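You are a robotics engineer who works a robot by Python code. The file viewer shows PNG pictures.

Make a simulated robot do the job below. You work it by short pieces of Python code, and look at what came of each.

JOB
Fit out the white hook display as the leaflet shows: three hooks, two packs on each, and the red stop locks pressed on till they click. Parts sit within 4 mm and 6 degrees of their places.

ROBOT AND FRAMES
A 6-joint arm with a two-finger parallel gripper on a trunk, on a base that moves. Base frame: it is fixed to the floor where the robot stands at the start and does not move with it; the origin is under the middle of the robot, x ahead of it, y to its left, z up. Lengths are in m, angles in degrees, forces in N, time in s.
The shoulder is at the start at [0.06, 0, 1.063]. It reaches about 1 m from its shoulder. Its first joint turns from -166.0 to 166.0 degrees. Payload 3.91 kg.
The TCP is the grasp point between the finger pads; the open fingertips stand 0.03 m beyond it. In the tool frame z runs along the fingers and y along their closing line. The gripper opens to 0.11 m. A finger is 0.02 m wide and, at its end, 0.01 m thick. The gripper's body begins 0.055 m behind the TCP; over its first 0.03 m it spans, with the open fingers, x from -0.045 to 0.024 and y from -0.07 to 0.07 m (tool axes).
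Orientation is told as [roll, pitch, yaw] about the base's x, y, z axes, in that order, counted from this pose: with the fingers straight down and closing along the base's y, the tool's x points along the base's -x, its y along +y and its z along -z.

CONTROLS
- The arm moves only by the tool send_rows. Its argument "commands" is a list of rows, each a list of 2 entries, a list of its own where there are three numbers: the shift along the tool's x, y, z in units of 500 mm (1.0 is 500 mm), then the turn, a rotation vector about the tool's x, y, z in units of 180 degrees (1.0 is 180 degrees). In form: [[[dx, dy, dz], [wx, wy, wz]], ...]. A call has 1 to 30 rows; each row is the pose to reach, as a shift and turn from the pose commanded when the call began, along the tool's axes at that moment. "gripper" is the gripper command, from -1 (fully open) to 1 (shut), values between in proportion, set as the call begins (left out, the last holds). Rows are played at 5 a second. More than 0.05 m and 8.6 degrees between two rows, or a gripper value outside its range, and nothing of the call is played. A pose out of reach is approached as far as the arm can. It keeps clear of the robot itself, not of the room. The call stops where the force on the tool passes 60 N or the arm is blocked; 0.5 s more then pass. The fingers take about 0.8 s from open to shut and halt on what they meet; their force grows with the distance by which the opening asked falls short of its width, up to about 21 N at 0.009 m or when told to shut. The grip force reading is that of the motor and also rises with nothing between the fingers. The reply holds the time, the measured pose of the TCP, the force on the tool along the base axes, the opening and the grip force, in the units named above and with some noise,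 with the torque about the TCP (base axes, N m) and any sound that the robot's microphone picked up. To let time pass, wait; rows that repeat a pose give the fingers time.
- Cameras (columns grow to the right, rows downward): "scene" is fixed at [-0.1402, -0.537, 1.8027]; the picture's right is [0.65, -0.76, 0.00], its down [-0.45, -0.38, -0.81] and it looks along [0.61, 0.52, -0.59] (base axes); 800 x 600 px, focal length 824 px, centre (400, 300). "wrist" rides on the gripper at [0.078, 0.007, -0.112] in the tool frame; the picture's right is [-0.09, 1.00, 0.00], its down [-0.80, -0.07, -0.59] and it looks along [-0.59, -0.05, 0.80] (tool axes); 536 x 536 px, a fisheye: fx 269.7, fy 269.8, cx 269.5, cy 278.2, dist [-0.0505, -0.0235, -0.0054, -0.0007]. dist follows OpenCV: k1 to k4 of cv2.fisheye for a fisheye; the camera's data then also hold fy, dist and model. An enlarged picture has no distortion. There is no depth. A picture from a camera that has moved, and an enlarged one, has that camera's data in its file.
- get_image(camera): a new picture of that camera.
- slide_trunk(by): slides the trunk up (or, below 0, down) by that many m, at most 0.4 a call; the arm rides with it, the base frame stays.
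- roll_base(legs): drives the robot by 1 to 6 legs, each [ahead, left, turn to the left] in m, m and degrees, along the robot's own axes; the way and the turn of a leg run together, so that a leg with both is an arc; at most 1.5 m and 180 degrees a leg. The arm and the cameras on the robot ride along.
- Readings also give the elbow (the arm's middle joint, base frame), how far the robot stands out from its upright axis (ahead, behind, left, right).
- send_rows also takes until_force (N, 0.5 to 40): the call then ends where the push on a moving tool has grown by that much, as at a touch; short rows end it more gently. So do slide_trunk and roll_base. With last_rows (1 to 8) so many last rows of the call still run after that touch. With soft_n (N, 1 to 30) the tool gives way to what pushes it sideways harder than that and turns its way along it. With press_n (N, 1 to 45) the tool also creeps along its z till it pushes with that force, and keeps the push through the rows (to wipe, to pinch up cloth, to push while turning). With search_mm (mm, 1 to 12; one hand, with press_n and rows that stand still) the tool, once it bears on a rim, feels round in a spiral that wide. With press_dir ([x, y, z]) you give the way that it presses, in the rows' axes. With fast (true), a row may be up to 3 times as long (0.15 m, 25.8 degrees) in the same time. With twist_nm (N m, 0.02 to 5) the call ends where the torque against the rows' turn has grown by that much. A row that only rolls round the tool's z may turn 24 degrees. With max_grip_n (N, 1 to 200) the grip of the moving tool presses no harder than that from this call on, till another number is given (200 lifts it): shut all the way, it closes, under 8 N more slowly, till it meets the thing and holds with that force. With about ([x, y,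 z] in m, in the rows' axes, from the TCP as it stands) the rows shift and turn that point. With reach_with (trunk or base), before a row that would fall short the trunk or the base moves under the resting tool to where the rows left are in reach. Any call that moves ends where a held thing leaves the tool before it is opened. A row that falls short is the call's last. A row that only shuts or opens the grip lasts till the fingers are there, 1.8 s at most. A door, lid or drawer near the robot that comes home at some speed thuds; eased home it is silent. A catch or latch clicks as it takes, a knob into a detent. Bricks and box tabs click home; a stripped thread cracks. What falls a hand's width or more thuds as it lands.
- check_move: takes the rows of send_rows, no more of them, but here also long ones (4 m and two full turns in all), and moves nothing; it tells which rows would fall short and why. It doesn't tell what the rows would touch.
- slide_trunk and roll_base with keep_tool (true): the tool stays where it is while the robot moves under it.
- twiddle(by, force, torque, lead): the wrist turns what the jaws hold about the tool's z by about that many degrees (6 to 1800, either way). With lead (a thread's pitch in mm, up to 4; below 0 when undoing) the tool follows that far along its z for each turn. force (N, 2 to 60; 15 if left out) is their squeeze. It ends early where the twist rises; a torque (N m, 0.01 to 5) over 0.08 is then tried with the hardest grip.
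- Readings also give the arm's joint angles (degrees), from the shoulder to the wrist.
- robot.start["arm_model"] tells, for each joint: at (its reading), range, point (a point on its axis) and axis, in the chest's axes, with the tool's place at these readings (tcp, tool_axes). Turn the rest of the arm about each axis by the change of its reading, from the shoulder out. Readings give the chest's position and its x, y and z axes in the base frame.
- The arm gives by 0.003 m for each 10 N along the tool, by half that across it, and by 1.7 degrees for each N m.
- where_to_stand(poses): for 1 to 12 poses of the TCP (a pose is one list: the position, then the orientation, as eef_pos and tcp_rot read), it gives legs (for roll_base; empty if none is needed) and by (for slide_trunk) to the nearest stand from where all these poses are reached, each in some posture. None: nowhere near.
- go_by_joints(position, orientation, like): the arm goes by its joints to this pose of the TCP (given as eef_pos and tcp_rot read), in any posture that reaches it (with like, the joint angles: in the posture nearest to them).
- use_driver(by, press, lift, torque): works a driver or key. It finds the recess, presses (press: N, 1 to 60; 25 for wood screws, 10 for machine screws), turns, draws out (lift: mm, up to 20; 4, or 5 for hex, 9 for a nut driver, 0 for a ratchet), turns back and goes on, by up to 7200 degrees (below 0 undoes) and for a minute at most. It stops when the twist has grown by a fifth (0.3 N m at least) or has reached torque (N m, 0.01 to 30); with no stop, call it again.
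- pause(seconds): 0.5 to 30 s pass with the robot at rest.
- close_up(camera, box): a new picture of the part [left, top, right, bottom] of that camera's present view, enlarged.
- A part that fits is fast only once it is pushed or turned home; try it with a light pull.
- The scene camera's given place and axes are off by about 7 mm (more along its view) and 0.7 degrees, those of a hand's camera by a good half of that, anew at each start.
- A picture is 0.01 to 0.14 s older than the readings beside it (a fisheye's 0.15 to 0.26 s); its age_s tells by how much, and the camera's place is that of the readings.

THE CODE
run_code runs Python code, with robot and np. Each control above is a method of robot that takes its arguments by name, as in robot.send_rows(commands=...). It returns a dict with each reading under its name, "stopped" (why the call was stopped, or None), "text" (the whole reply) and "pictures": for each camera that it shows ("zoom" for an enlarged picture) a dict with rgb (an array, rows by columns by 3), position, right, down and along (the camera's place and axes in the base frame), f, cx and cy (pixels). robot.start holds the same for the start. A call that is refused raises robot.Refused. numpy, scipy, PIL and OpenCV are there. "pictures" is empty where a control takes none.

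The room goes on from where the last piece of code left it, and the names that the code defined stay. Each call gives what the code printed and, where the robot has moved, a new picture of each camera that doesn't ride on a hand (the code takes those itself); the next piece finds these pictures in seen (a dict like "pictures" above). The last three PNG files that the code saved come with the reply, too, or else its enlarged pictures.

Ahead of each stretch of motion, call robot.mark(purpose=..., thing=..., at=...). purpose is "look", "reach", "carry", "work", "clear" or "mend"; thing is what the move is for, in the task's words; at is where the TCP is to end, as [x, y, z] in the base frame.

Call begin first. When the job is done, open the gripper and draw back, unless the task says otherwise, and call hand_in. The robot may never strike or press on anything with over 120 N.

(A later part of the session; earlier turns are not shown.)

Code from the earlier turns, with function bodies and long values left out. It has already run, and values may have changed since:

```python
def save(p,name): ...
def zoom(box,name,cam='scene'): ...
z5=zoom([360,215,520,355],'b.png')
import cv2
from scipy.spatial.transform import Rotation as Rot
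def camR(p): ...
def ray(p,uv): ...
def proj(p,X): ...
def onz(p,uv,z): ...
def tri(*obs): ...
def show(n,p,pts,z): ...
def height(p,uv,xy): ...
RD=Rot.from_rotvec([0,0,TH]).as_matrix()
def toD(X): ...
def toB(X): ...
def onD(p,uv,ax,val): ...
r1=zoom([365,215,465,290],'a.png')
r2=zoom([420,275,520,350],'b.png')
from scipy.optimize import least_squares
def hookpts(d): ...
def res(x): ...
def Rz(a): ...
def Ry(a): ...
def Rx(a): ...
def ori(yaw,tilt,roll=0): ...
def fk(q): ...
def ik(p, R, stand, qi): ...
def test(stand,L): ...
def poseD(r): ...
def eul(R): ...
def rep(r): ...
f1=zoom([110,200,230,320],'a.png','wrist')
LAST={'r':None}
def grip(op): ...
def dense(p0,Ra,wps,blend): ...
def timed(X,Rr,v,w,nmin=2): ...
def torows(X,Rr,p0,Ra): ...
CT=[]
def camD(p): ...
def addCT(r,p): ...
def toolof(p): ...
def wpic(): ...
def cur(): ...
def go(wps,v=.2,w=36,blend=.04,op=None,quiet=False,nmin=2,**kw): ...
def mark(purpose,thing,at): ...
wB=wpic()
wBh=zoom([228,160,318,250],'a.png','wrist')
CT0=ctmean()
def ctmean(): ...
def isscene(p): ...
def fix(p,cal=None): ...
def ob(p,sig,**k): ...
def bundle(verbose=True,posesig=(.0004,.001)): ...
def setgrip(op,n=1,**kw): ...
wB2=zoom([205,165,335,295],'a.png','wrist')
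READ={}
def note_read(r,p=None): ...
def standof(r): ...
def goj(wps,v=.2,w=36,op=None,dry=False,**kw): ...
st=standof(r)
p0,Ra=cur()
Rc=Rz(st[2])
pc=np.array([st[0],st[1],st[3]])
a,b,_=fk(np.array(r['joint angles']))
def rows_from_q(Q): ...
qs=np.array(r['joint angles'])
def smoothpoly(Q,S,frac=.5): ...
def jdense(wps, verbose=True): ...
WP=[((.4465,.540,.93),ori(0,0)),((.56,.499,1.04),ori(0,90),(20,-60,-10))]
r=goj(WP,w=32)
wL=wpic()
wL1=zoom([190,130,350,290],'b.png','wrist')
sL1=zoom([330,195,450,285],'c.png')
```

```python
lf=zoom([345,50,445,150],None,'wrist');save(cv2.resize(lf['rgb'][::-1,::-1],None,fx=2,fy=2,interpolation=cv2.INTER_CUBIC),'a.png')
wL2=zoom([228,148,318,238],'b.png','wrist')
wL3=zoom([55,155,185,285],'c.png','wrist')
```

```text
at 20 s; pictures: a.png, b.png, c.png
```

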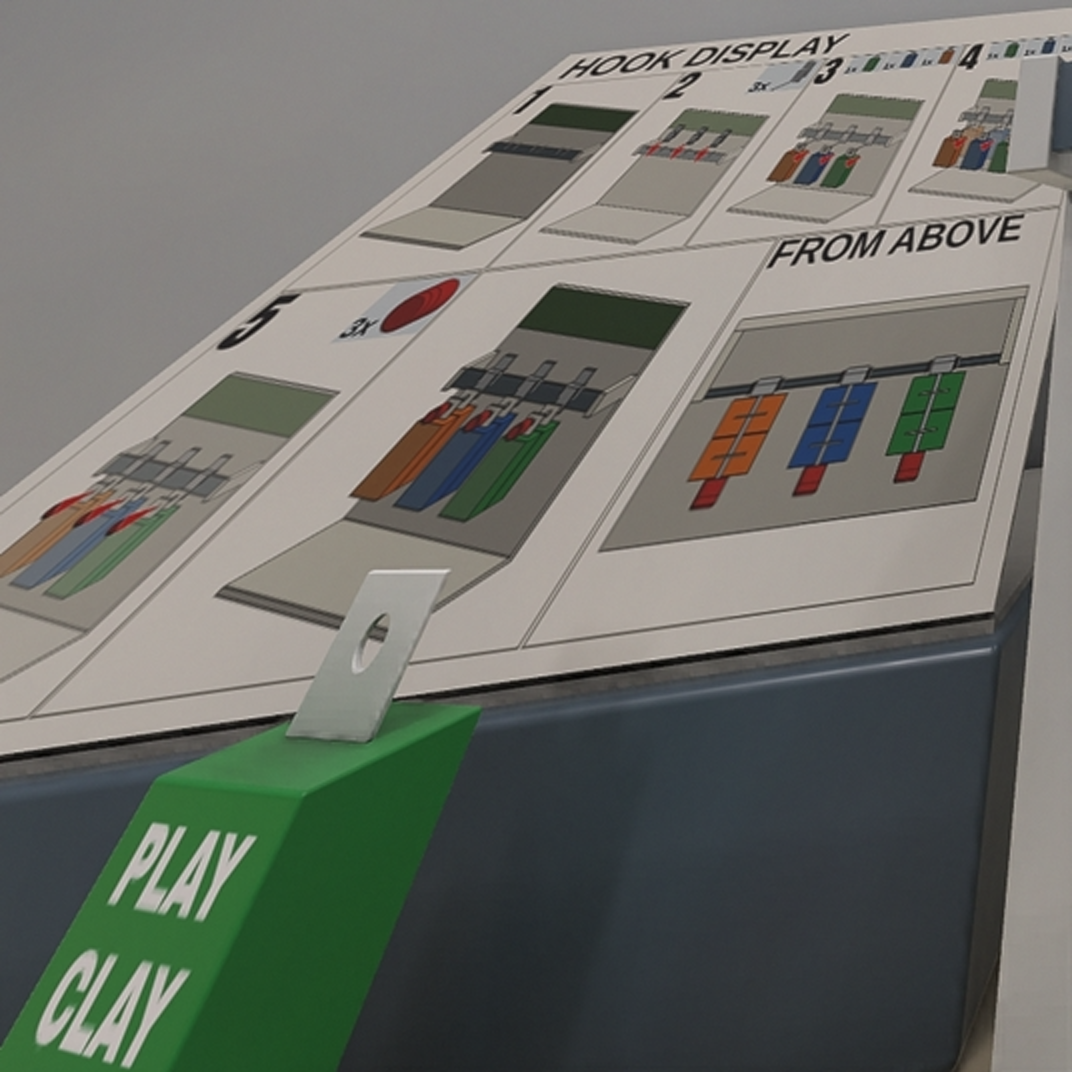

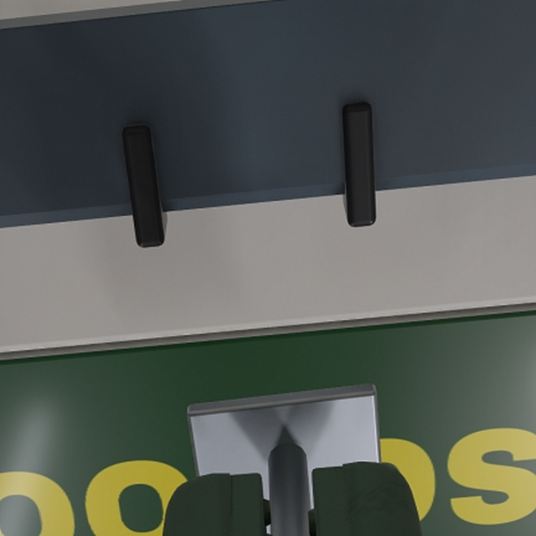

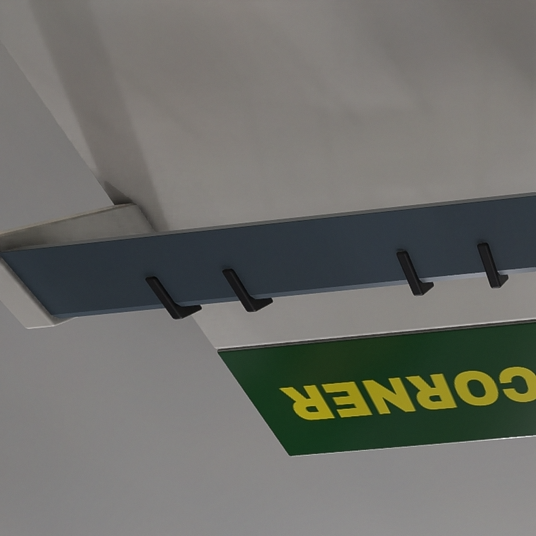

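```python
im=cv2.resize(lf['rgb'][::-1,::-1],None,fx=2,fy=2,interpolation=cv2.INTER_CUBIC)
Hh=cv2.getPerspectiveTransform(np.float32([(599,551),(989,498),(1028,287),(742,317)]),np.float32([(0,180),(338,180),(338,0),(0,0)])*4+20)
save(cv2.warpPerspective(im,Hh,(1392,760),flags=cv2.INTER_CUBIC),'a.png')
def crop(p,c,hw,k,gain=1):
    x,y=c;a=cv2.getRectSubPix(p['rgb'],(2*hw,2*hw),(x-.5,y-.5));a=np.clip(255*(a/255.)**(1/gain),0,255).astype(np.uint8)
    return cv2.resize(a,None,fx=k,fy=k,interpolation=cv2.INTER_CUBIC)
sL2=zoom([355,212,435,272],'b.png')
save(np.hstack([crop(r1,(235,300),80,4,1.8),crop(r1,(465,515),80,4,1.8)]),'c.png')
```

```text
at 20 s; pictures: a.png, b.png, c.png
```

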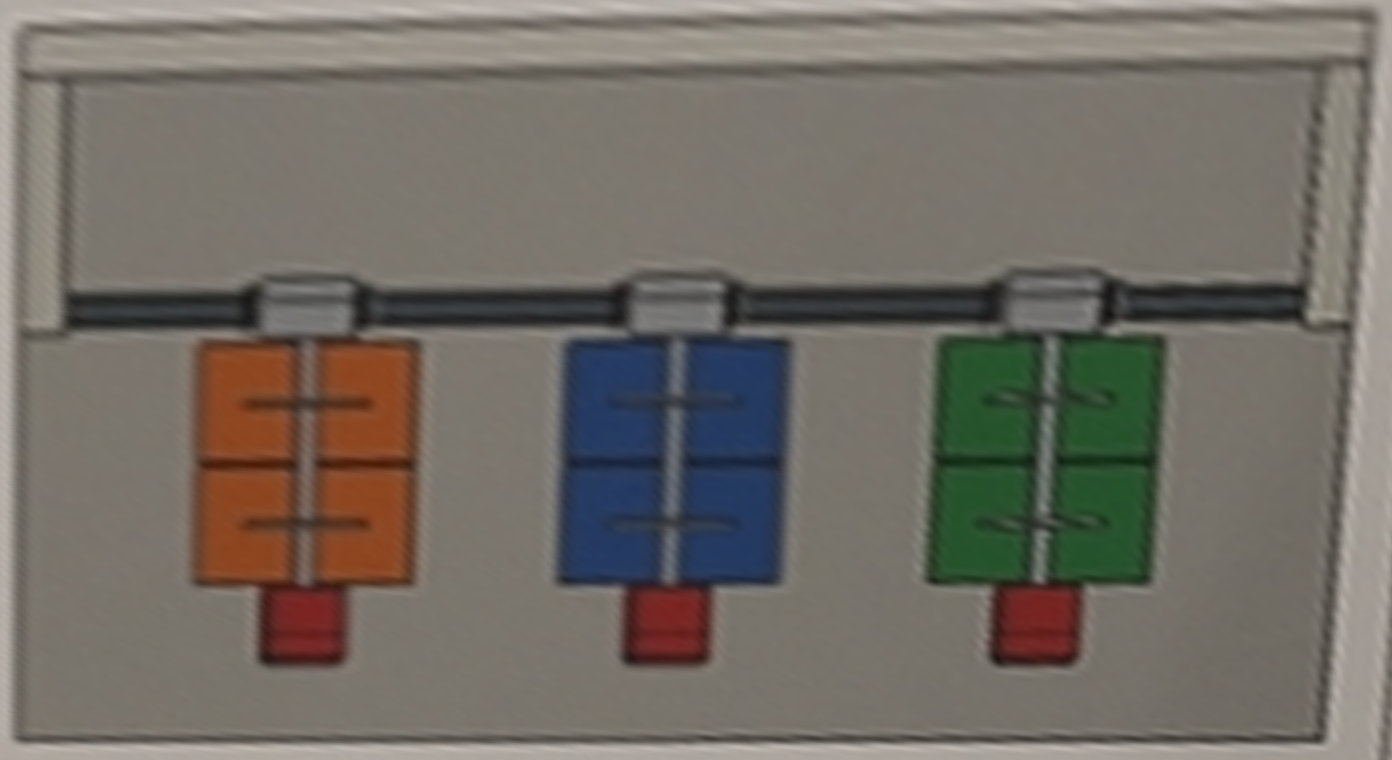

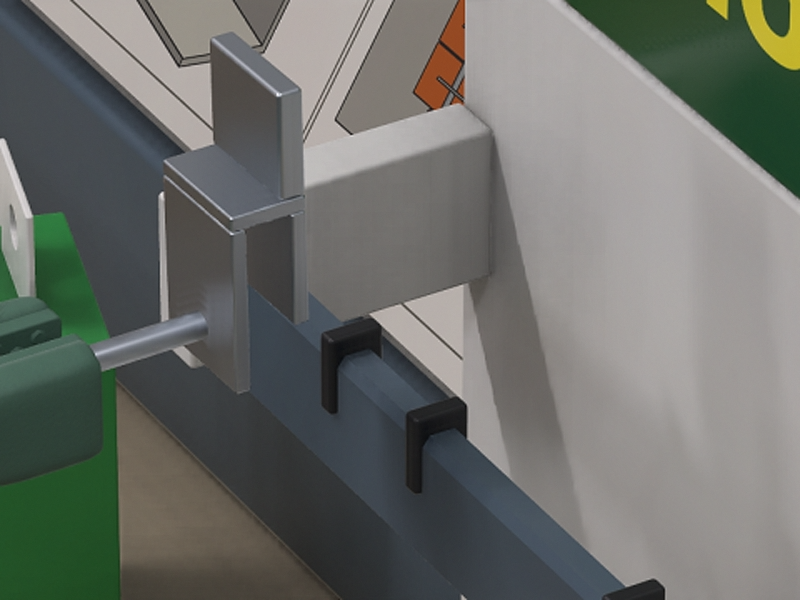

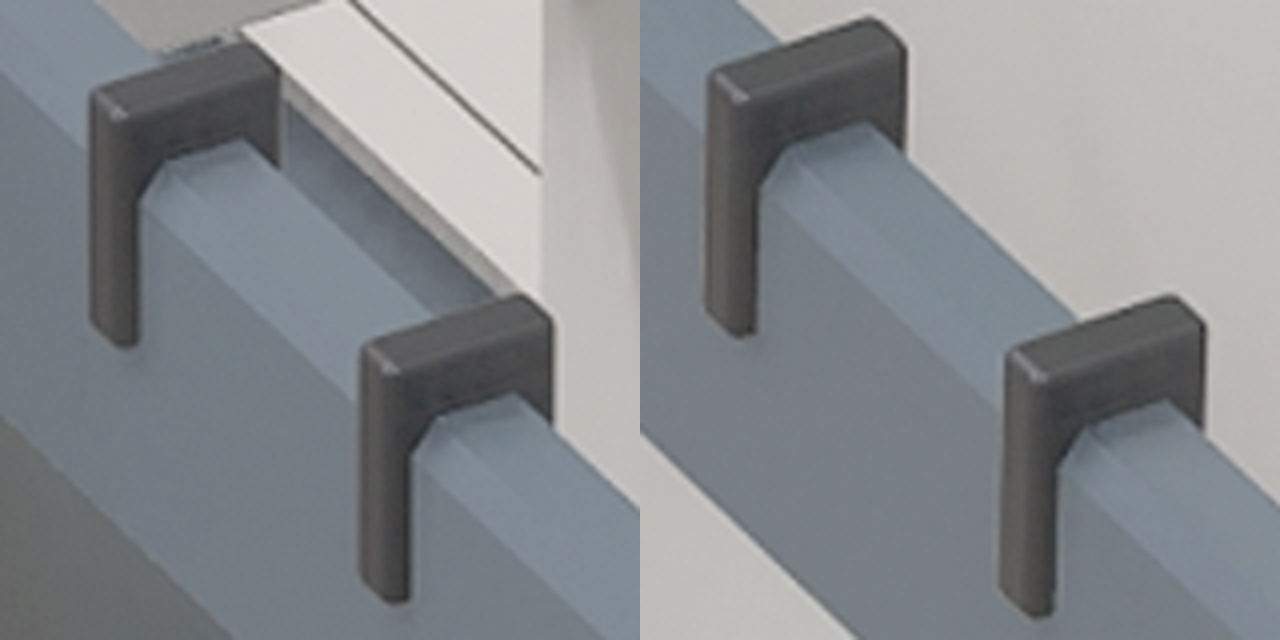

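```python
ob(r1,1.5,r1t=(181,246.3),r1b=(181.3,304.3),r2t=(248.6,309.8),r2b=(248.8,368),r3t=(406,456.8),r3b=(405,516.3),r4t=(480.5,526.8),r4b=(478.9,586.8))
ob(r2,1.5,r5t=(213,210),r5b=(211,268),r6t=(295,286),r6b=(293,346))
ob(wL2,1.5,r1b=(357,106),r1t=(362,227),r2b=(136,129),r2t=(150,247))
ob(wL3,1.2,r3b=(482,245),r3t=(495,287.5),r4b=(401,252),r4t=(418,295.5),r5b=(226,270),r5t=(251,311.5),r6b=(149,278),r6t=(178,319.5),hrb=(217,350),hrt=(289,456))
ob(z5,1.5,hrb=(719,358),hrt=(735,201));ob(wL1,2,hlb=(493,253));ob(sL1,2,hlb=(477,59))
ob(sL2,1.5,H1fr=(236,394));ob(wL2,1.5,H1fr=(187,415))
PT=bundle(False)
for k in PT:
    if k[0] in 'rhH' or 'tip' in k: print(k,PT[k])
HD=np.array([23.8,14.5,2.55,31.8,21.6,2.8,23.8,23.6,4.5,-24,75,-24])/1000
HP=hookpts(HD)
def fitpose(model,obl,p0,Ri,prior=None):
    F=[(fix(p),o) for p,o in obl]
    def res(x):
        R=Rot.from_rotvec(x[3:]).as_matrix()@Ri;e=[]
        for p,o in F:
            for n,uv in o.items(): e+=list(proj(p,x[:3]+R@np.array(model[n]))[0]-uv)
        if prior is not None: e+=list(prior(x[:3],R))
        return e
    s=least_squares(res,np.r_[p0,0,0,0],x_scale=.001);print('fit rms',np.std(s.fun).round(2),'max',np.abs(s.fun).max().round(1),'pos',s.x[:3],'rot',np.degrees(s.x[3:]).round(2))
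    return s.x[:3],Rot.from_rotvec(s.x[3:]).as_matrix()@Ri
hp,hR=fitpose(HP,[(sL2,dict(fr=(236,394),bl=(164,159),br=(230,219),tl=(211,38),tr=(281,94),trb=(301,89),rrb=(308,320),rr=(296,323),frb=(249,391))),(wL2,dict(fl=(377,394),fr=(187,415)))],(.63,.5,1.064),Ry(-90))
a,A=cur();print('hook origin in tool',A.T@(hp-a),'prong root',A.T@(hp+hR@HP['p0']-a),'tip',A.T@(hp+hR@HP['tip']-a))
```

```text
cost 20.354473673541406 n 213 147
s [ 0.002  -0.0037  0.0057 -0.0028 -0.0016 -0.0035] 
w [-0.004   0.0003  0.0041 -0.0066 -0.0027 -0.0021] sd [0.0005 0.0006 0.0007 0.0031 0.0027 0.0019] fing [0.0098 0.0011 0.0295]
[[ 0.0003  0.0002  0.     -0.0006  0.0008 -0.0002]
 [ 0.0002  0.0001 -0.0001 -0.0003  0.0003  0.    ]
 [-0.0006 -0.0002  0.0001  0.0005 -0.0009 -0.0002]
 [ 0.      0.0002 -0.     -0.0003  0.0001  0.    ]
 [ 0.0001  0.0001 -0.0001  0.     -0.0002  0.0001]]
[('baseR', 'w', [-0.4, -2.6])]
Atip [0.4838 0.6467 0.8884]
Btip [0.4469 0.54   0.8894]
H1fr [0.6144 0.4871 1.0338]
hlb [0.7086 0.5703 1.0589]
hrb [0.7097 0.2338 1.0595]
hrt [0.7087 0.233  1.1277]
r1b [0.6459 0.5117 1.0066]
r1t [0.6457 0.5116 1.022 ]
r2b [0.646  0.4824 1.0067]
r2t [0.6458 0.4822 1.022 ]
r3b [0.646  0.4173 1.0068]
r3t [0.646  0.4171 1.0219]
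r4b [0.6462 0.388  1.0065]
r4t [0.646  0.3876 1.022 ]
r5b [0.6463 0.3228 1.0068]
r5t [0.6459 0.3225 1.0219]
r6b [0.6463 0.2932 1.0069]
r6t [0.6459 0.293  1.0223]
fit rms 1.14 max 2.4 pos [0.6289 0.5    1.0653] rot [-1.92 -0.01 -0.2 ]
hook origin in tool [-0.025   0.0009  0.069 ] prong root [-0.0011  0.0001  0.0545] tip [-0.0012  0.0007 -0.0205]
at 20 s; pictures: none, as the robot has not moved
```

```python
def onP(p,uv,ax,val):
    o,d=ray(fix(p),uv);return o+d*(val-o[ax])/d[ax]
for uv in [(252.3,313),(257.5,334.3),(264.3,323.8),(283.3,318),(293.5,298.8)]: print(onP(r1,uv,1,.4806))
def toolfor(hp,hR,tp,tR):
    a,A=cur();dR=tR@hR.T;return np.array(tp)+dR@(a-hp),dR@A
UR=.6513;ZR=1.018;VS=[.497,.4025,.308]
tg=toolfor(hp,hR,(UR+.00725,VS[0],ZR+.0318+.007),Ry(-90));print(tg)
r=go([(tg[0]+[-.004,0,.006],tg[1]),tg],v=.06);note_read(r);print(cur())
wL4=zoom([228,168,318,258],'a.png','wrist');sL4=zoom([360,208,440,268],'b.png')
```

```text
[0.6458 0.4806 1.0219]
[0.6471 0.4806 1.016 ]
[0.6488 0.4806 1.0182]
[0.6536 0.4806 1.0181]
[0.6561 0.4806 1.0222]
(array([0.5896, 0.4965, 1.0316]), array([[ 0.0022, -0.0077,  1.    ],
       [ 0.0392,  0.9992,  0.0077],
       [-0.9992,  0.0391,  0.0025]]))
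5 rows
t 21.6 stop None pD [0.5898 0.4972 1.0339] z [1.     0.0061 0.0024] y [-0.0061  0.9993  0.0366] F [ 0.  -0.1 -0.8] Tq [ 0.04  0.03 -0.03] open 0.0042 21.1
   q [-21.5, 49.0, 0.0, 100.5, 23.7, -61.9, -9.5] baseD [-0.0756  0.4041] -0.6 chest z 1.0629
   >> joints allow a turn about the tool's z of: [180.0, -160.0]
(array([0.5887, 0.4969, 1.0316]), array([[ 0.0014, -0.0055,  1.    ],
       [ 0.0376,  0.9993,  0.0055],
       [-0.9993,  0.0376,  0.0016]]))
at 22 s; pictures: scene, a.png, b.png
```

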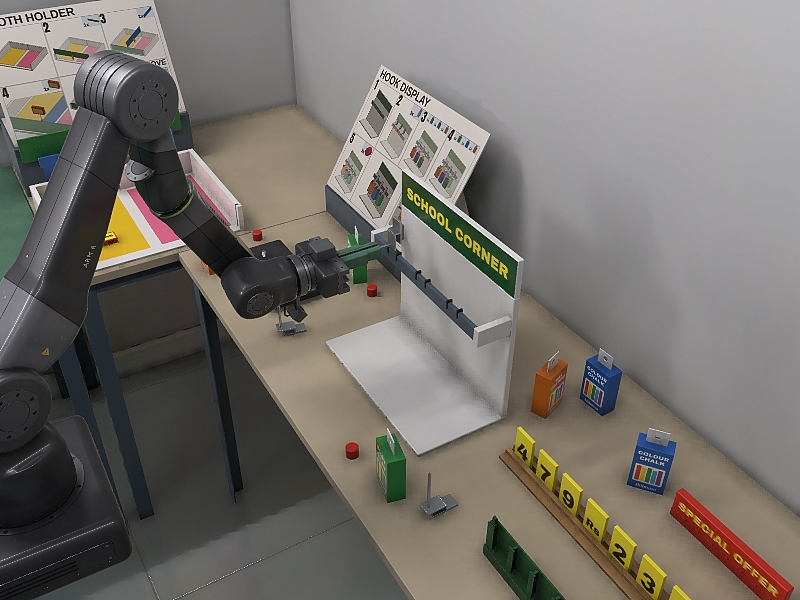

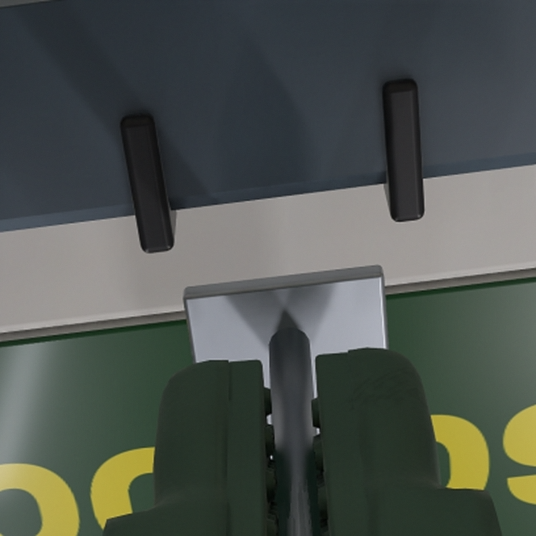

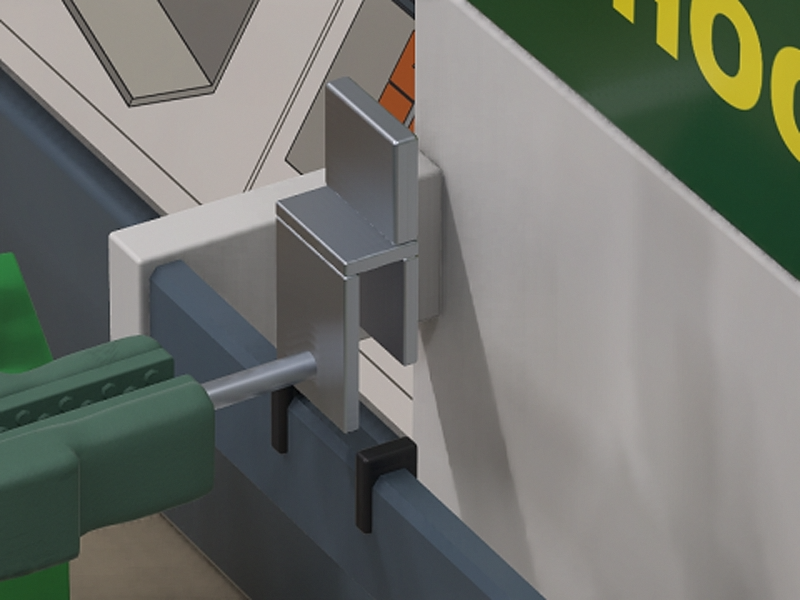

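```python
ob(wL4,1.5,r1b=(399.5,84),r1t=(408,222),r2b=(137,120),r2t=(158,252.5),H2fr=(184,299));ob(sL4,1.5,H2fr=(346,434))
PT=bundle(False)
for k in ['r1t','r2t','r1b','r2b','H2fr']: print(k,PT[k])
hp,hR=fitpose(HP,[(sL4,dict(fr=(346,434),bl=(276,203),br=(345,264),tl=(325,82),tr=(398,142),trb=(418,136),rrb=(418,361),rr=(405,365),frb=(359,429))),(wL4,dict(fl=(384,277),fr=(184,299)))],(.66,.5,1.06),Ry(-90))
print(onP(wL4,(408,222),0,PT['r1t'][0]),onP(wL4,(158,252.5),0,PT['r1t'][0]))
for uv in [(252.3,313),(257.5,334.3),(264.3,323.8),(283.3,318),(293.5,298.8)]: print(onP(r1,uv,1,PT['r2t'][1]-.0017))
```

```text
cost 31.862539556236392 n 231 156
s [ 0.0018 -0.0041  0.0046 -0.0033 -0.0012 -0.003 ] 
w [-0.0041  0.0004  0.0044 -0.0053 -0.0021 -0.0017] sd [0.0005 0.0006 0.0007 0.003  0.0027 0.0018] fing [0.0098 0.0011 0.0296]
[[ 0.0003  0.0003  0.     -0.0006  0.0008 -0.0002]
 [ 0.0002  0.0001 -0.0001 -0.0002  0.0003  0.    ]
 [-0.0007 -0.0002  0.0001  0.0004 -0.0009 -0.0002]
 [ 0.      0.0002  0.     -0.0003  0.0001  0.    ]
 [ 0.0003 -0.0007 -0.0005  0.001   0.0002  0.    ]
 [-0.0002  0.0009  0.0004 -0.0008 -0.0003  0.0001]]
[('baseR', 'w', [-0.4, -2.6]), ('H1fr', 's', [1.5, 2.7]), ('H2fr', 's', [-1.8, -3.8])]
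r1t [0.6464 0.5121 1.0212]
r2t [0.6464 0.4825 1.0211]
r1b [0.6466 0.5121 1.0056]
r2b [0.6466 0.4827 1.0057]
H2fr [0.6443 0.4847 1.0262]
fit rms 1.05 max 3.0 pos [0.659  0.4967 1.0571] rot [ 0.84 -0.14  0.8 ]
[0.6464 0.5124 1.02  ] [0.6464 0.4829 1.0199]
[0.6463 0.4808 1.0213]
[0.6476 0.4808 1.0154]
[0.6493 0.4808 1.0175]
[0.6541 0.4808 1.0175]
[0.6566 0.4808 1.0216]
at 22 s; pictures: none, as the robot has not moved
```

```python
def mkR(z,y):
    z=np.array(z,float);z/=np.linalg.norm(z);y=np.array(y,float);y-=z*(y@z);y/=np.linalg.norm(y);return np.stack([np.cross(y,z),y,z],1)
READ[tuple(f1['position'])]=(np.array([0.264,0.6692,0.9991]),mkR([-0.0039,0.0005,-1],[-0.3214,0.9469,0.0017]))
READ[tuple(wB2['position'])]=(np.array([0.4463,0.5397,0.8696]),mkR([0,-0.0035,-1],[0.0009,1,-0.0035]))
READ[tuple(wB['position'])]=(np.array([0.4488,0.5447,0.9375]),mkR([-0.0035,0,-1],[0.0009,1,0]))
READ[tuple(wBh['position'])]=(toD([0.6006,0.3708,0.9376]),mkR([-0.0035,0,-1],[0.0009,1,0]))
def camD_pic(p):
    U,_,V=np.linalg.svd(camR(p));return toD(p['position']),RD.T@U@V
def camD(p):
    k=tuple(p['position'])
    if k not in READ:
        ks=list(READ);d=np.linalg.norm(np.array(ks)-np.array(k),axis=1)
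        if d.min()>.0006: print('no reading for picture',d.min());return camD_pic(p)
        k=ks[int(d.argmin())]
    a,A=READ[k];return a+A@CT0[0],A@CT0[1]
PT=bundle(False)
for k in ['r1t','r2t','r3t','r4t','r5t','r6t','H2fr','Atip','Btip']: print(k,PT[k])
```

```text
ading for picture 1.3768167851969266
no reading for picture 1.3768167851969266
no reading for picture 1.3768167851969266
no reading for picture 1.3768167851969266
no reading for picture 1.3768167851969266
no reading for picture 1.3768167851969266
no reading for picture 1.3768167851969266
no reading for picture 1.3768167851969266
no reading for picture 1.3768167851969266
no reading for picture 1.3768167851969266
no reading for picture 1.3768167851969266
no reading for picture 1.3768167851969266
no reading for picture 1.3768167851969266
no reading for picture 1.3768167851969266
no reading for picture 1.3768167851969266
no reading for picture 1.3768167851969266
no reading for picture 1.3768167851969266
no reading for picture 1.3768167851969266
no reading for picture 1.3768167851969266
no reading for picture 1.3768167851969266
no reading for picture 1.3768167851969266
no reading for picture 1.3768167851969266
no reading for picture 1.3768167851969266
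no reading for picture 1.3768167851969266
no reading for picture 1.3768167851969266
no reading for picture 1.3768167851969266
no reading for picture 1.3768167851969266
no reading for picture 1.3768167851969266
no reading for picture 1.3768167851969266
no reading for picture 1.3768167851969266
no reading for picture 1.3768167851969266
no reading for picture 1.3768167851969266
no reading for picture 1.3768167851969266
no reading for picture 1.3768167851969266
no reading for picture 1.3768167851969266
no reading for picture 1.3768167851969266
no reading for picture 1.3768167851969266
no reading for picture 1.3768167851969266
no reading for picture 1.3768167851969266
no reading for picture 1.3768167851969266
no reading for picture 1.3768167851969266
no reading for picture 1.3768167851969266
no reading for picture 1.3768167851969266
no reading for picture 1.3768167851969266
no reading for picture 1.3768167851969266
no reading for picture 1.3768167851969266
no reading for picture 1.3768167851969266
no reading for picture 1.3768167851969266
no reading for picture 1.3768167851969266
no reading for picture 1.3768167851969266
no reading for picture 1.3768167851969266
no reading for picture 1.3768167851969266
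no reading for picture 1.3768167851969266
no reading for picture 1.3768167851969266
no reading for picture 1.3768167851969266
no reading for picture 1.3768167851969266
no reading for picture 1.3768167851969266
no reading for picture 1.3768167851969266
no reading for picture 1.3768167851969266
no reading for picture 1.3768167851969266
no reading for picture 1.3768167851969266
no reading for picture 1.3768167851969266
no reading for picture 1.3768167851969266
no reading for picture 1.3768167851969266
no reading for picture 1.3768167851969266
no reading for picture 1.3768167851969266
no reading for picture 1.3768167851969266
no reading for picture 1.3768167851969266
no reading for picture 1.3768167851969266
no reading for picture 1.3768167851969266
no reading for picture 1.3768167851969266
no reading for picture 1.3768167851969266
no reading for picture 1.3768167851969266
no reading for picture 1.3768167851969266
no reading for picture 1.3768167851969266
no reading for picture 1.3768167851969266
no reading for picture 1.3768167851969266
no reading for picture 1.3768167851969266
no reading for picture 1.3768167851969266
no reading for picture 1.3768167851969266
no reading for picture 1.3768167851969266
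no reading for picture 1.3768167851969266
no reading for picture 1.3768167851969266
no reading for picture 1.3768167851969266
no reading for picture 1.3768167851969266
no reading for picture 1.3768167851969266
no reading for picture 1.3768167851969266
no reading for picture 1.3768167851969266
no reading for picture 1.3768167851969266
no reading for picture 1.3768167851969266
no reading for picture 1.3768167851969266
no reading for picture 1.3768167851969266
no reading for picture 1.3768167851969266
no reading for picture 1.3768167851969266
no reading for picture 1.3768167851969266
no reading for picture 1.3768167851969266
no reading for picture 1.3768167851969266
no reading for picture 1.3768167851969266
no reading for picture 1.3768167851969266
no reading for picture 1.3768167851969266
no reading for picture 1.3768167851969266
no reading for picture 1.3768167851969266
no reading for picture 1.3768167851969266
no reading for picture 1.3768167851969266
no reading for picture 1.3768167851969266
no reading for picture 1.3768167851969266
no reading for picture 1.3768167851969266
no reading for picture 1.3768167851969266
no reading for picture 1.3768167851969266
no reading for picture 1.3768167851969266
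no reading for picture 1.3768167851969266
no reading for picture 1.3768167851969266
no reading for picture 1.3768167851969266
no reading for picture 1.3768167851969266
no reading for picture 1.3768167851969266
no reading for picture 1.3768167851969266
no reading for picture 1.3768167851969266
no reading for picture 1.3768167851969266
no reading for picture 1.3768167851969266
no reading for picture 1.3768167851969266
no reading for picture 1.3768167851969266
no reading for picture 1.3768167851969266
no reading for picture 1.3768167851969266
no reading for picture 1.3768167851969266
no reading for picture 1.3768167851969266
no reading for picture 1.3768167851969266
no reading for picture 1.3768167851969266
no reading for picture 1.3768167851969266
no reading for picture 1.3768167851969266
no reading for picture 1.3768167851969266
no reading for picture 1.3768167851969266
no reading for picture 1.3768167851969266
no reading for picture 1.3768167851969266
no reading for picture 1.3768167851969266
no reading for picture 1.3768167851969266
no reading for picture 1.3768167851969266
no reading for picture 1.3768167851969266
no reading for picture 1.3768167851969266
no reading for picture 1.3768167851969266
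no reading for picture 1.3768167851969266
no reading for picture 1.3768167851969266
no reading for picture 1.3768167851969266
no reading for picture 1.3768167851969266
no reading for picture 1.3768167851969266
no reading for picture 1.3768167851969266
no reading for picture 1.3768167851969266
no reading for picture 1.3768167851969266
no reading for picture 1.3768167851969266
no reading for picture 1.3768167851969266
no reading for picture 1.3768167851969266
no reading for picture 1.3768167851969266
no reading for picture 1.3768167851969266
no reading for picture 1.3768167851969266
no reading for picture 1.3768167851969266
no reading for picture 1.3768167851969266
no reading for picture 1.3768167851969266
no reading for picture 1.3768167851969266
no reading for picture 1.3768167851969266
cost 29.56831927758222 n 231 156
s [ 0.0007 -0.0074 -0.0012 -0.0045 -0.0002 -0.0049] 
w [-0.0036  0.0004  0.0032 -0.0074 -0.005  -0.0027] sd [0.0005 0.0006 0.0007 0.0033 0.0028 0.0019] fing [0.0099 0.0013 0.0292]
[[ 0.0003  0.0004  0.     -0.0009  0.0007 -0.0002]
 [-0.     -0.     -0.0001 -0.     -0.     -0.    ]
 [-0.0002 -0.0001  0.      0.0004 -0.0004 -0.0002]
 [ 0.0001  0.0002 -0.     -0.0004  0.0001  0.0001]
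 [-0.0002 -0.0003 -0.0005  0.0007 -0.0006 -0.0001]
 [ 0.0002  0.0004  0.0002 -0.0004  0.0002  0.0002]]
no reading for picture 1.3768167851969266
no reading for picture 1.3768167851969266
no reading for picture 1.3768167851969266
no reading for picture 1.3768167851969266
no reading for picture 1.3768167851969266
no reading for picture 1.3768167851969266
no reading for picture 1.3768167851969266
no reading for picture 1.3768167851969266
no reading for picture 1.3768167851969266
no reading for picture 1.3768167851969266
no reading for picture 1.3768167851969266
no reading for picture 1.3768167851969266
no reading for picture 1.3768167851969266
[('H1fr', 's', [1.5, 2.7]), ('H2fr', 's', [-1.7, -3.7])]
r1t [0.6471 0.513  1.0227]
r2t [0.6471 0.4833 1.0227]
r3t [0.6473 0.418  1.0228]
r4t [0.6473 0.3885 1.023 ]
r5t [0.6473 0.3231 1.023 ]
r6t [0.6473 0.2935 1.0234]
H2fr [0.645  0.4855 1.0278]
Atip [0.4839 0.6474 0.8888]
Btip [0.447  0.5405 0.8899]
at 22 s; pictures: none, as the robot has not moved
```

```python
camD=camD_pic
import io,contextlib
with contextlib.redirect_stdout(io.StringIO()): PT=bundle(False,posesig=(.0006,.002))
for k in ['r1t','r2t','r3t','r4t','r5t','r6t','H2fr','Atip','Btip']: print(k,PT[k])
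def T2(*o): return tri(*[(fix(p),uv) for p,uv in o])
print(T2((wL4,(158,252.5)),(r1,(248.6,309.8))),T2((wL4,(158,252.5)),(sL4,(361.5,458))),T2((wL4,(408,222)),(r1,(181,246.3))),T2((wL4,(184,299)),(sL4,(346,434))))
print(T2((wL2,(150,247)),(r1,(248.6,309.8))),T2((wL2,(150,247)),(sL2,(411,418))),T2((wL2,(187,415)),(sL2,(236,394))))
print(onP(wL4,(184,299),0,.6443),onP(wL4,(384,277),0,.6443))
```

```text
r1t [0.6463 0.5121 1.021 ]
r2t [0.6463 0.4826 1.0209]
r3t [0.6465 0.4175 1.0209]
r4t [0.6465 0.3881 1.0209]
r5t [0.6464 0.323  1.0208]
r6t [0.6464 0.2935 1.0211]
H2fr [0.6443 0.4847 1.026 ]
Atip [0.4839 0.6466 0.888 ]
Btip [0.447  0.5399 0.889 ]
(array([0.6467, 0.483 , 1.0203]), [0.29, 0.29]) (array([0.6468, 0.483 , 1.0202]), [0.2, 0.2]) (array([0.6468, 0.5126, 1.0203]), [0.2, 0.2]) (array([0.6447, 0.4851, 1.0251]), [0.23, 0.23])
(array([0.6459, 0.4821, 1.0217]), [0.28, 0.28]) (array([0.6458, 0.482 , 1.0216]), [0.34, 0.34]) (array([0.6145, 0.4871, 1.0336]), [0.14, 0.14])
[0.6443 0.4853 1.0252] [0.6443 0.5091 1.0254]
at 22 s; pictures: none, as the robot has not moved
```

```python
a,A=cur();R1=Rx(-0.5)@A
r=go([(a+[0,.0005,-.005],R1),(a+[0,.0005,-.043],R1)],v=.025,blend=.002,until_force=3);note_read(r);print(cur())
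wL5=zoom([228,168,318,258],'a.png','wrist');sL5=zoom([355,220,435,280],'b.png')
```

```text
11 rows
t 24.4 stop stopped in row 11: the force on the tool changed by as much as was asked; the commanded pose now lies on the row's line, as far along as the tool got pD [0.5897 0.4988 0.9954] z [0.9999 0.0077 0.0067] y [-0.008   0.9994  0.0325] F [-0.3 -0.6  0.6] Tq [ 0.02 -0.03  0.  ] open 0.0042 21.1
   q [-21.8, 54.9, 0.0, 99.8, 23.0, -67.0, -7.7] baseD [-0.0756  0.4041] -0.6 chest z 1.0629
   >> joints allow a turn about the tool's z of: [180.0, -160.0]
   >> stopped in row 11: the force on the tool changed by as much as was asked; the commanded pose now lies on the row's line, as far along as the tool got
(array([0.5908, 0.4984, 0.9916]), array([[ 0.003 , -0.0042,  1.    ],
       [ 0.0339,  0.9994,  0.0041],
       [-0.9994,  0.0339,  0.0031]]))
at 24 s; pictures: scene, a.png, b.png
```

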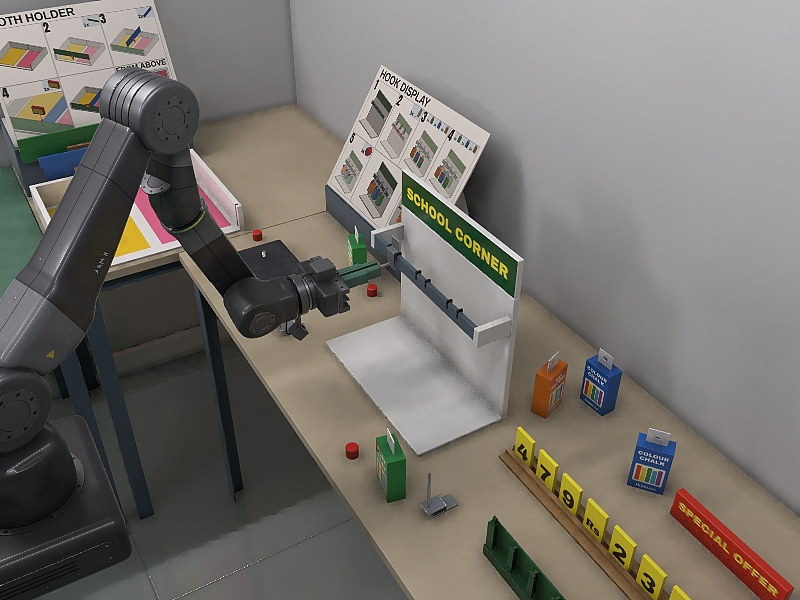

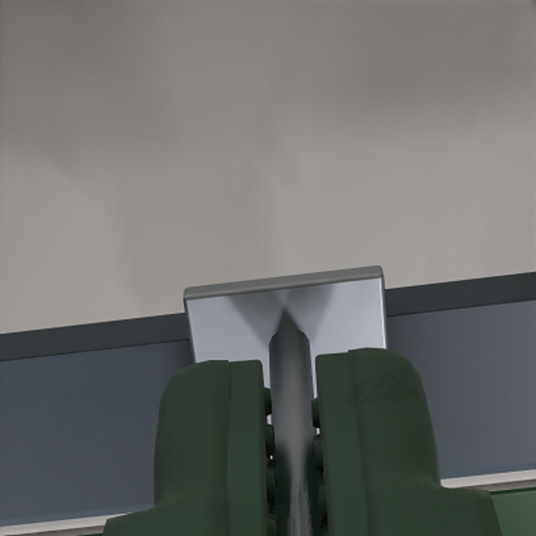

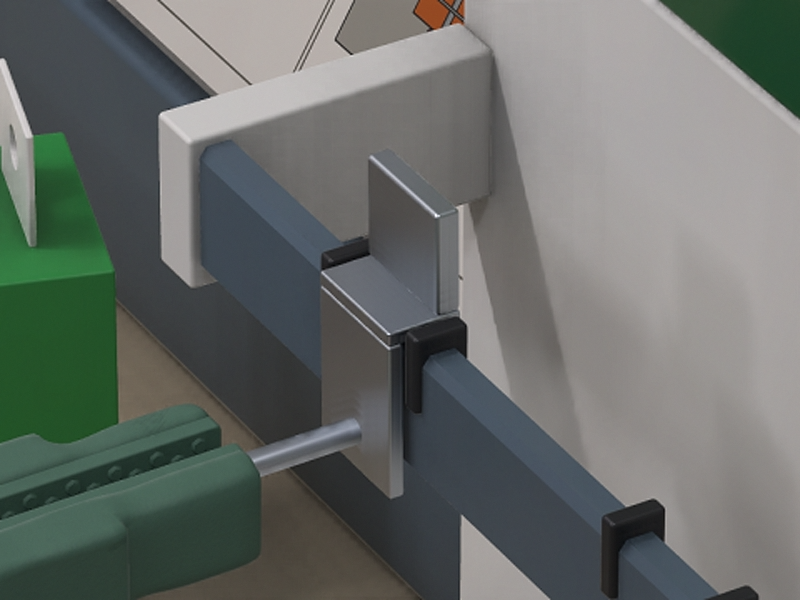

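```python
hp,hR=fitpose(HP,[(sL5,dict(fr=(390,499),bl=(321,273),br=(390,336),tl=(368,156),tr=(439,216),trb=(459,210),frb=(403,494))),(wL5,dict(fl=(384,277),fr=(184,299)))],(.66,.5,1.02),Ry(-90))
print(onP(sL5,(390,336),0,.6443),onP(sL5,(321,273),0,.6443),onP(sL5,(390,499),0,.6443))
```

```text
fit rms 1.11 max 2.6 pos [0.659  0.4989 1.0166] rot [-0.21 -0.43  0.56]
[0.6443 0.4863 1.0198] [0.6443 0.5103 1.0194] [0.6443 0.4865 0.9855]
at 24 s; pictures: none, as the robot has not moved
```

```python
mark('clear','hook',(.535,.499,1.01))
setgrip(.04)
sL6=zoom([345,220,425,280],'b.png');wL6=zoom([205,195,345,335],'a.png','wrist');note_read(LAST['r'])
print(np.degrees(np.arctan2(*(PT['Atl']+PT['Atr']-PT['Afl']-PT['Afr'])[[1,0]])))
WP=[((.53,.499,1.015),ori(0,90)),((.4839,.6466,.96),ori(-12.3,0),(0,50,45)),((.4839,.6466,.8695),ori(-12.3,0))]
goj(WP,dry=True)
```

```text
t 25.4 stop None pD [0.59   0.4985 0.9927] z [1.     0.006  0.0058] y [-0.0062  0.9994  0.0327] F [ 0.3 -0.9 -0.6] Tq [-0.03 -0.    0.  ] open 0.04 0.1
   q [-21.7, 55.0, 0.0, 99.7, 22.9, -67.0, -7.7] baseD [-0.0756  0.4041] -0.6 chest z 1.0629
   >> mean force: [0.01, -0.11, 0.08]
   >> joints allow a turn about the tool's z of: [180.0, -160.0]
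-12.272677040989361
[[-22.  55.   0. 100.  23. -67.  -8.]
 [-23.  52.   0. 105.  25. -69.  -8.]
 [-26.  51.   0. 108.  26. -71.  -9.]
 [-25.  35.   0. 103.  13.  -6.  18.]
 [-31.  46.   0.  76.  -0.  58.  45.]
 [-33.  50.   0.  77.  -0.  53.  45.]
 [-33.  54.   0.  78.  -0.  48.  45.]]
[0.579 0.498 0.996] [1. 0. 0.] cam [0.468 0.506 0.917]
[0.55  0.501 1.007] [1. 0. 0.] cam [0.438 0.507 0.928]
[0.531 0.515 1.006] [ 1.    0.04 -0.05] cam [0.416 0.518 0.933]
[0.528 0.52  1.005] [ 0.99  0.08 -0.14] cam [0.406 0.523 0.944]
[0.524 0.526 1.004] [ 0.96  0.12 -0.24] cam [0.397 0.528 0.955]
[0.521 0.533 1.002] [ 0.93  0.17 -0.33] cam [0.389 0.533 0.967]
[0.517 0.542 0.999] [ 0.89  0.2  -0.42] cam [0.382 0.54  0.978]
[0.514 0.551 0.996] [ 0.83  0.24 -0.51] cam [0.378 0.546 0.99 ]
[0.511 0.561 0.992] [ 0.76  0.27 -0.59] cam [0.375 0.554 1.002]
[0.507 0.572 0.988] [ 0.68  0.28 -0.67] cam [0.374 0.563 1.014]
[0.504 0.582 0.984] [ 0.59  0.29 -0.75] cam [0.374 0.573 1.026]
[0.501 0.592 0.979] [ 0.5   0.28 -0.82] cam [0.377 0.583 1.037]
[0.498 0.601 0.975] [ 0.4   0.25 -0.88] cam [0.382 0.594 1.047]
[0.496 0.608 0.971] [ 0.3   0.21 -0.93] cam [0.388 0.606 1.055]
[0.494 0.615 0.966] [ 0.21  0.16 -0.97] cam [0.396 0.619 1.061]
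[0.492 0.621 0.962] [ 0.11  0.09 -0.99] cam [0.404 0.634 1.065]
[0.49  0.627 0.957] [ 0.02  0.02 -1.  ] cam [0.413 0.649 1.067]
[0.485 0.643 0.935] [-0. -0. -1.] cam [0.41  0.666 1.047]
[0.484 0.647 0.899] [-0. -0. -1.] cam [0.408 0.669 1.01 ]
[0.484 0.647 0.877] [-0. -0. -1.] cam [0.408 0.669 0.988]
[0.484 0.647 0.87 ] [-0. -0. -1.] cam [0.408 0.669 0.981]
every row is in reach
at 25 s; pictures: scene, b.png, a.png
```

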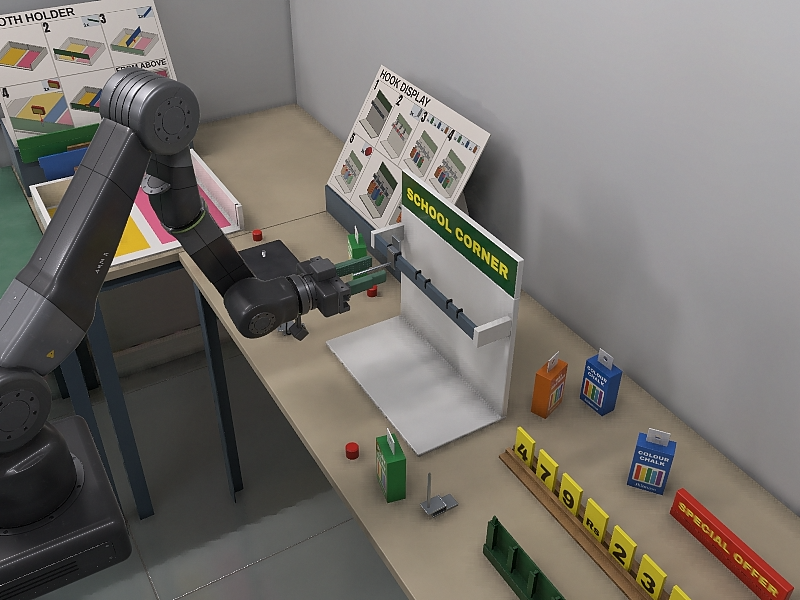

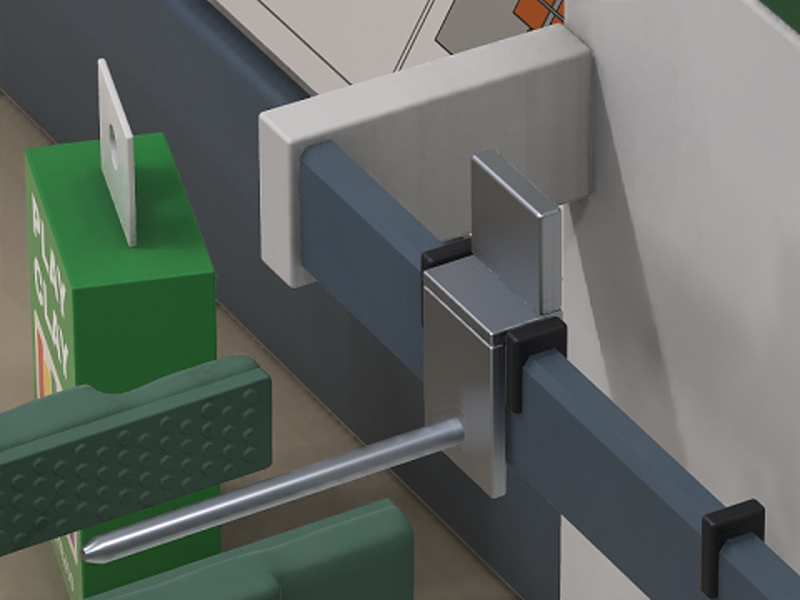

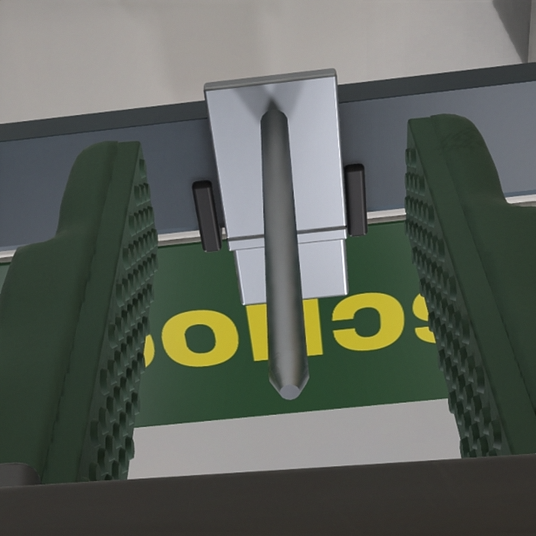

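```python
ob(sL6,1.5,tipL=(87,554),Lfr=(493,499));ob(wL6,1.2,tipL=(290,393),Lfr=(204,91),r1b=(355,170),r1t=(359.5,236),r2b=(202,186),r2t=(212,251))
print(T2((sL6,(87,554)),(wL6,(290,393))))
mark('reach','hook',(.4839,.6466,.8695))
WP=[((.52,.499,1.02),ori(0,90)),((.4839,.6466,.96),ori(-12.3,0),(0,50,45)),((.4839,.6466,.8695),ori(-12.3,0))]
r=goj(WP,v=.17,w=34);print(cur())
wA2=zoom([205,165,335,295],'a.png','wrist');sA2=zoom([235,265,340,345],'b.png')
```

```text
(array([0.5702, 0.4979, 0.9932]), [0.42, 0.42])
[[-22.  55.   0. 100.  23. -67.  -8.]
 [-24.  52.   0. 105.  25. -69.  -8.]
 [-27.  50.   0. 109.  27. -71.  -9.]
 [-26.  35.   0. 104.  13.  -7.  18.]
 [-31.  46.   0.  76.  -0.  58.  45.]
 [-33.  50.   0.  77.  -0.  53.  45.]
 [-33.  54.   0.  78.  -0.  48.  45.]]
23 rows
t 30.5 stop None pD [0.4845 0.6461 0.8716] z [-0.0051  0.0011 -1.    ] y [0.2088 0.978  0.    ] F [0.2 0.8 0.6] Tq [-0.    0.03  0.01] open 0.04 0.1
   q [-32.7, 54.2, 0.0, 77.8, 0.1, 48.0, 44.3] baseD [-0.0756  0.4041] -0.6 chest z 1.0629
   >> joints allow a turn about the tool's z of: [120.0, -210.0]
(array([0.4837, 0.6451, 0.8702]), array([[-0.9779,  0.2089, -0.0049],
       [ 0.2089,  0.9779, -0.0008],
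       [ 0.0046, -0.0018, -1.    ]]))
at 31 s; pictures: scene, a.png, b.png
```

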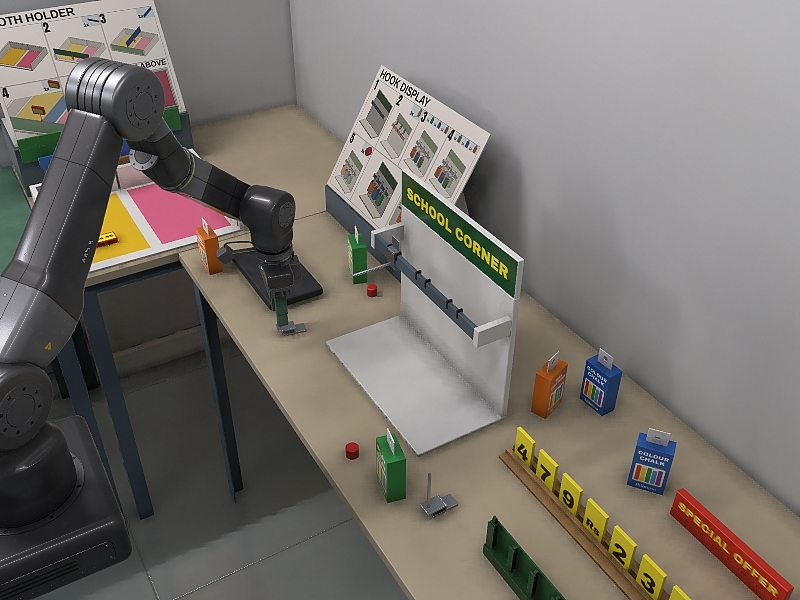

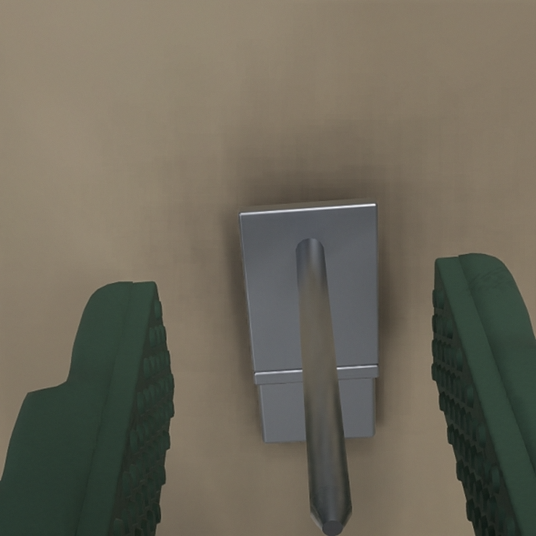

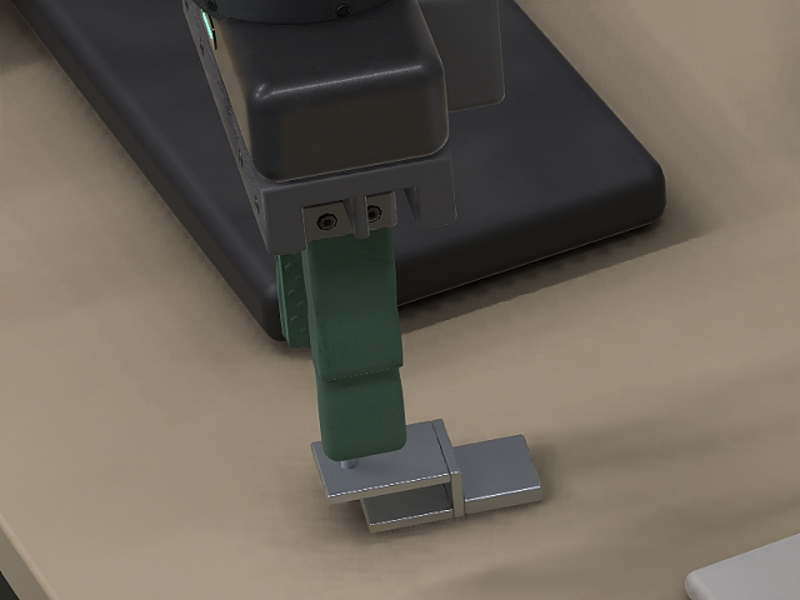

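```python
ob(wA2,1.5,Afl=(377,204),Afr=(239,213),Abl=(379,378),Abr=(254,386),Atl=(375,436),Atr=(264,443),Atip=(331.5,527))
a,A=cur();X=onP(wA2,(331.5,527),2,.8885);d=A.T@(X-a);print(d)
def closeat(dt,op=0,**kw):
    r=robot.send_rows(commands=[[list(map(float,np.array(dt)/.5)),[0,0,0]]]*5,gripper=grip(op),**kw);LAST['r']=r;note_read(r);rep(r);return r
closeat([0,d[1],0])
wA3=zoom([228,168,318,258],'a.png','wrist');sA3=zoom([250,290,330,350],'b.png')
```

```text
[ 0.0002  0.0024 -0.0183]
t 31.6 stop None pD [0.4851 0.6492 0.8721] z [-0.0055 -0.0006 -1.    ] y [ 0.2088  0.978  -0.0017] F [-0.4 -0.6 -0.7] Tq [-0.03  0.01  0.03] open 0.004 20.5
   q [-32.9, 54.3, 0.0, 77.5, 0.1, 48.3, 44.6] baseD [-0.0756  0.4041] -0.6 chest z 1.0629
   >> mean force: [0.22, 0.24, -0.02]
   >> joints allow a turn about the tool's z of: [120.0, -210.0]
at 32 s; pictures: scene, a.png, b.png
```

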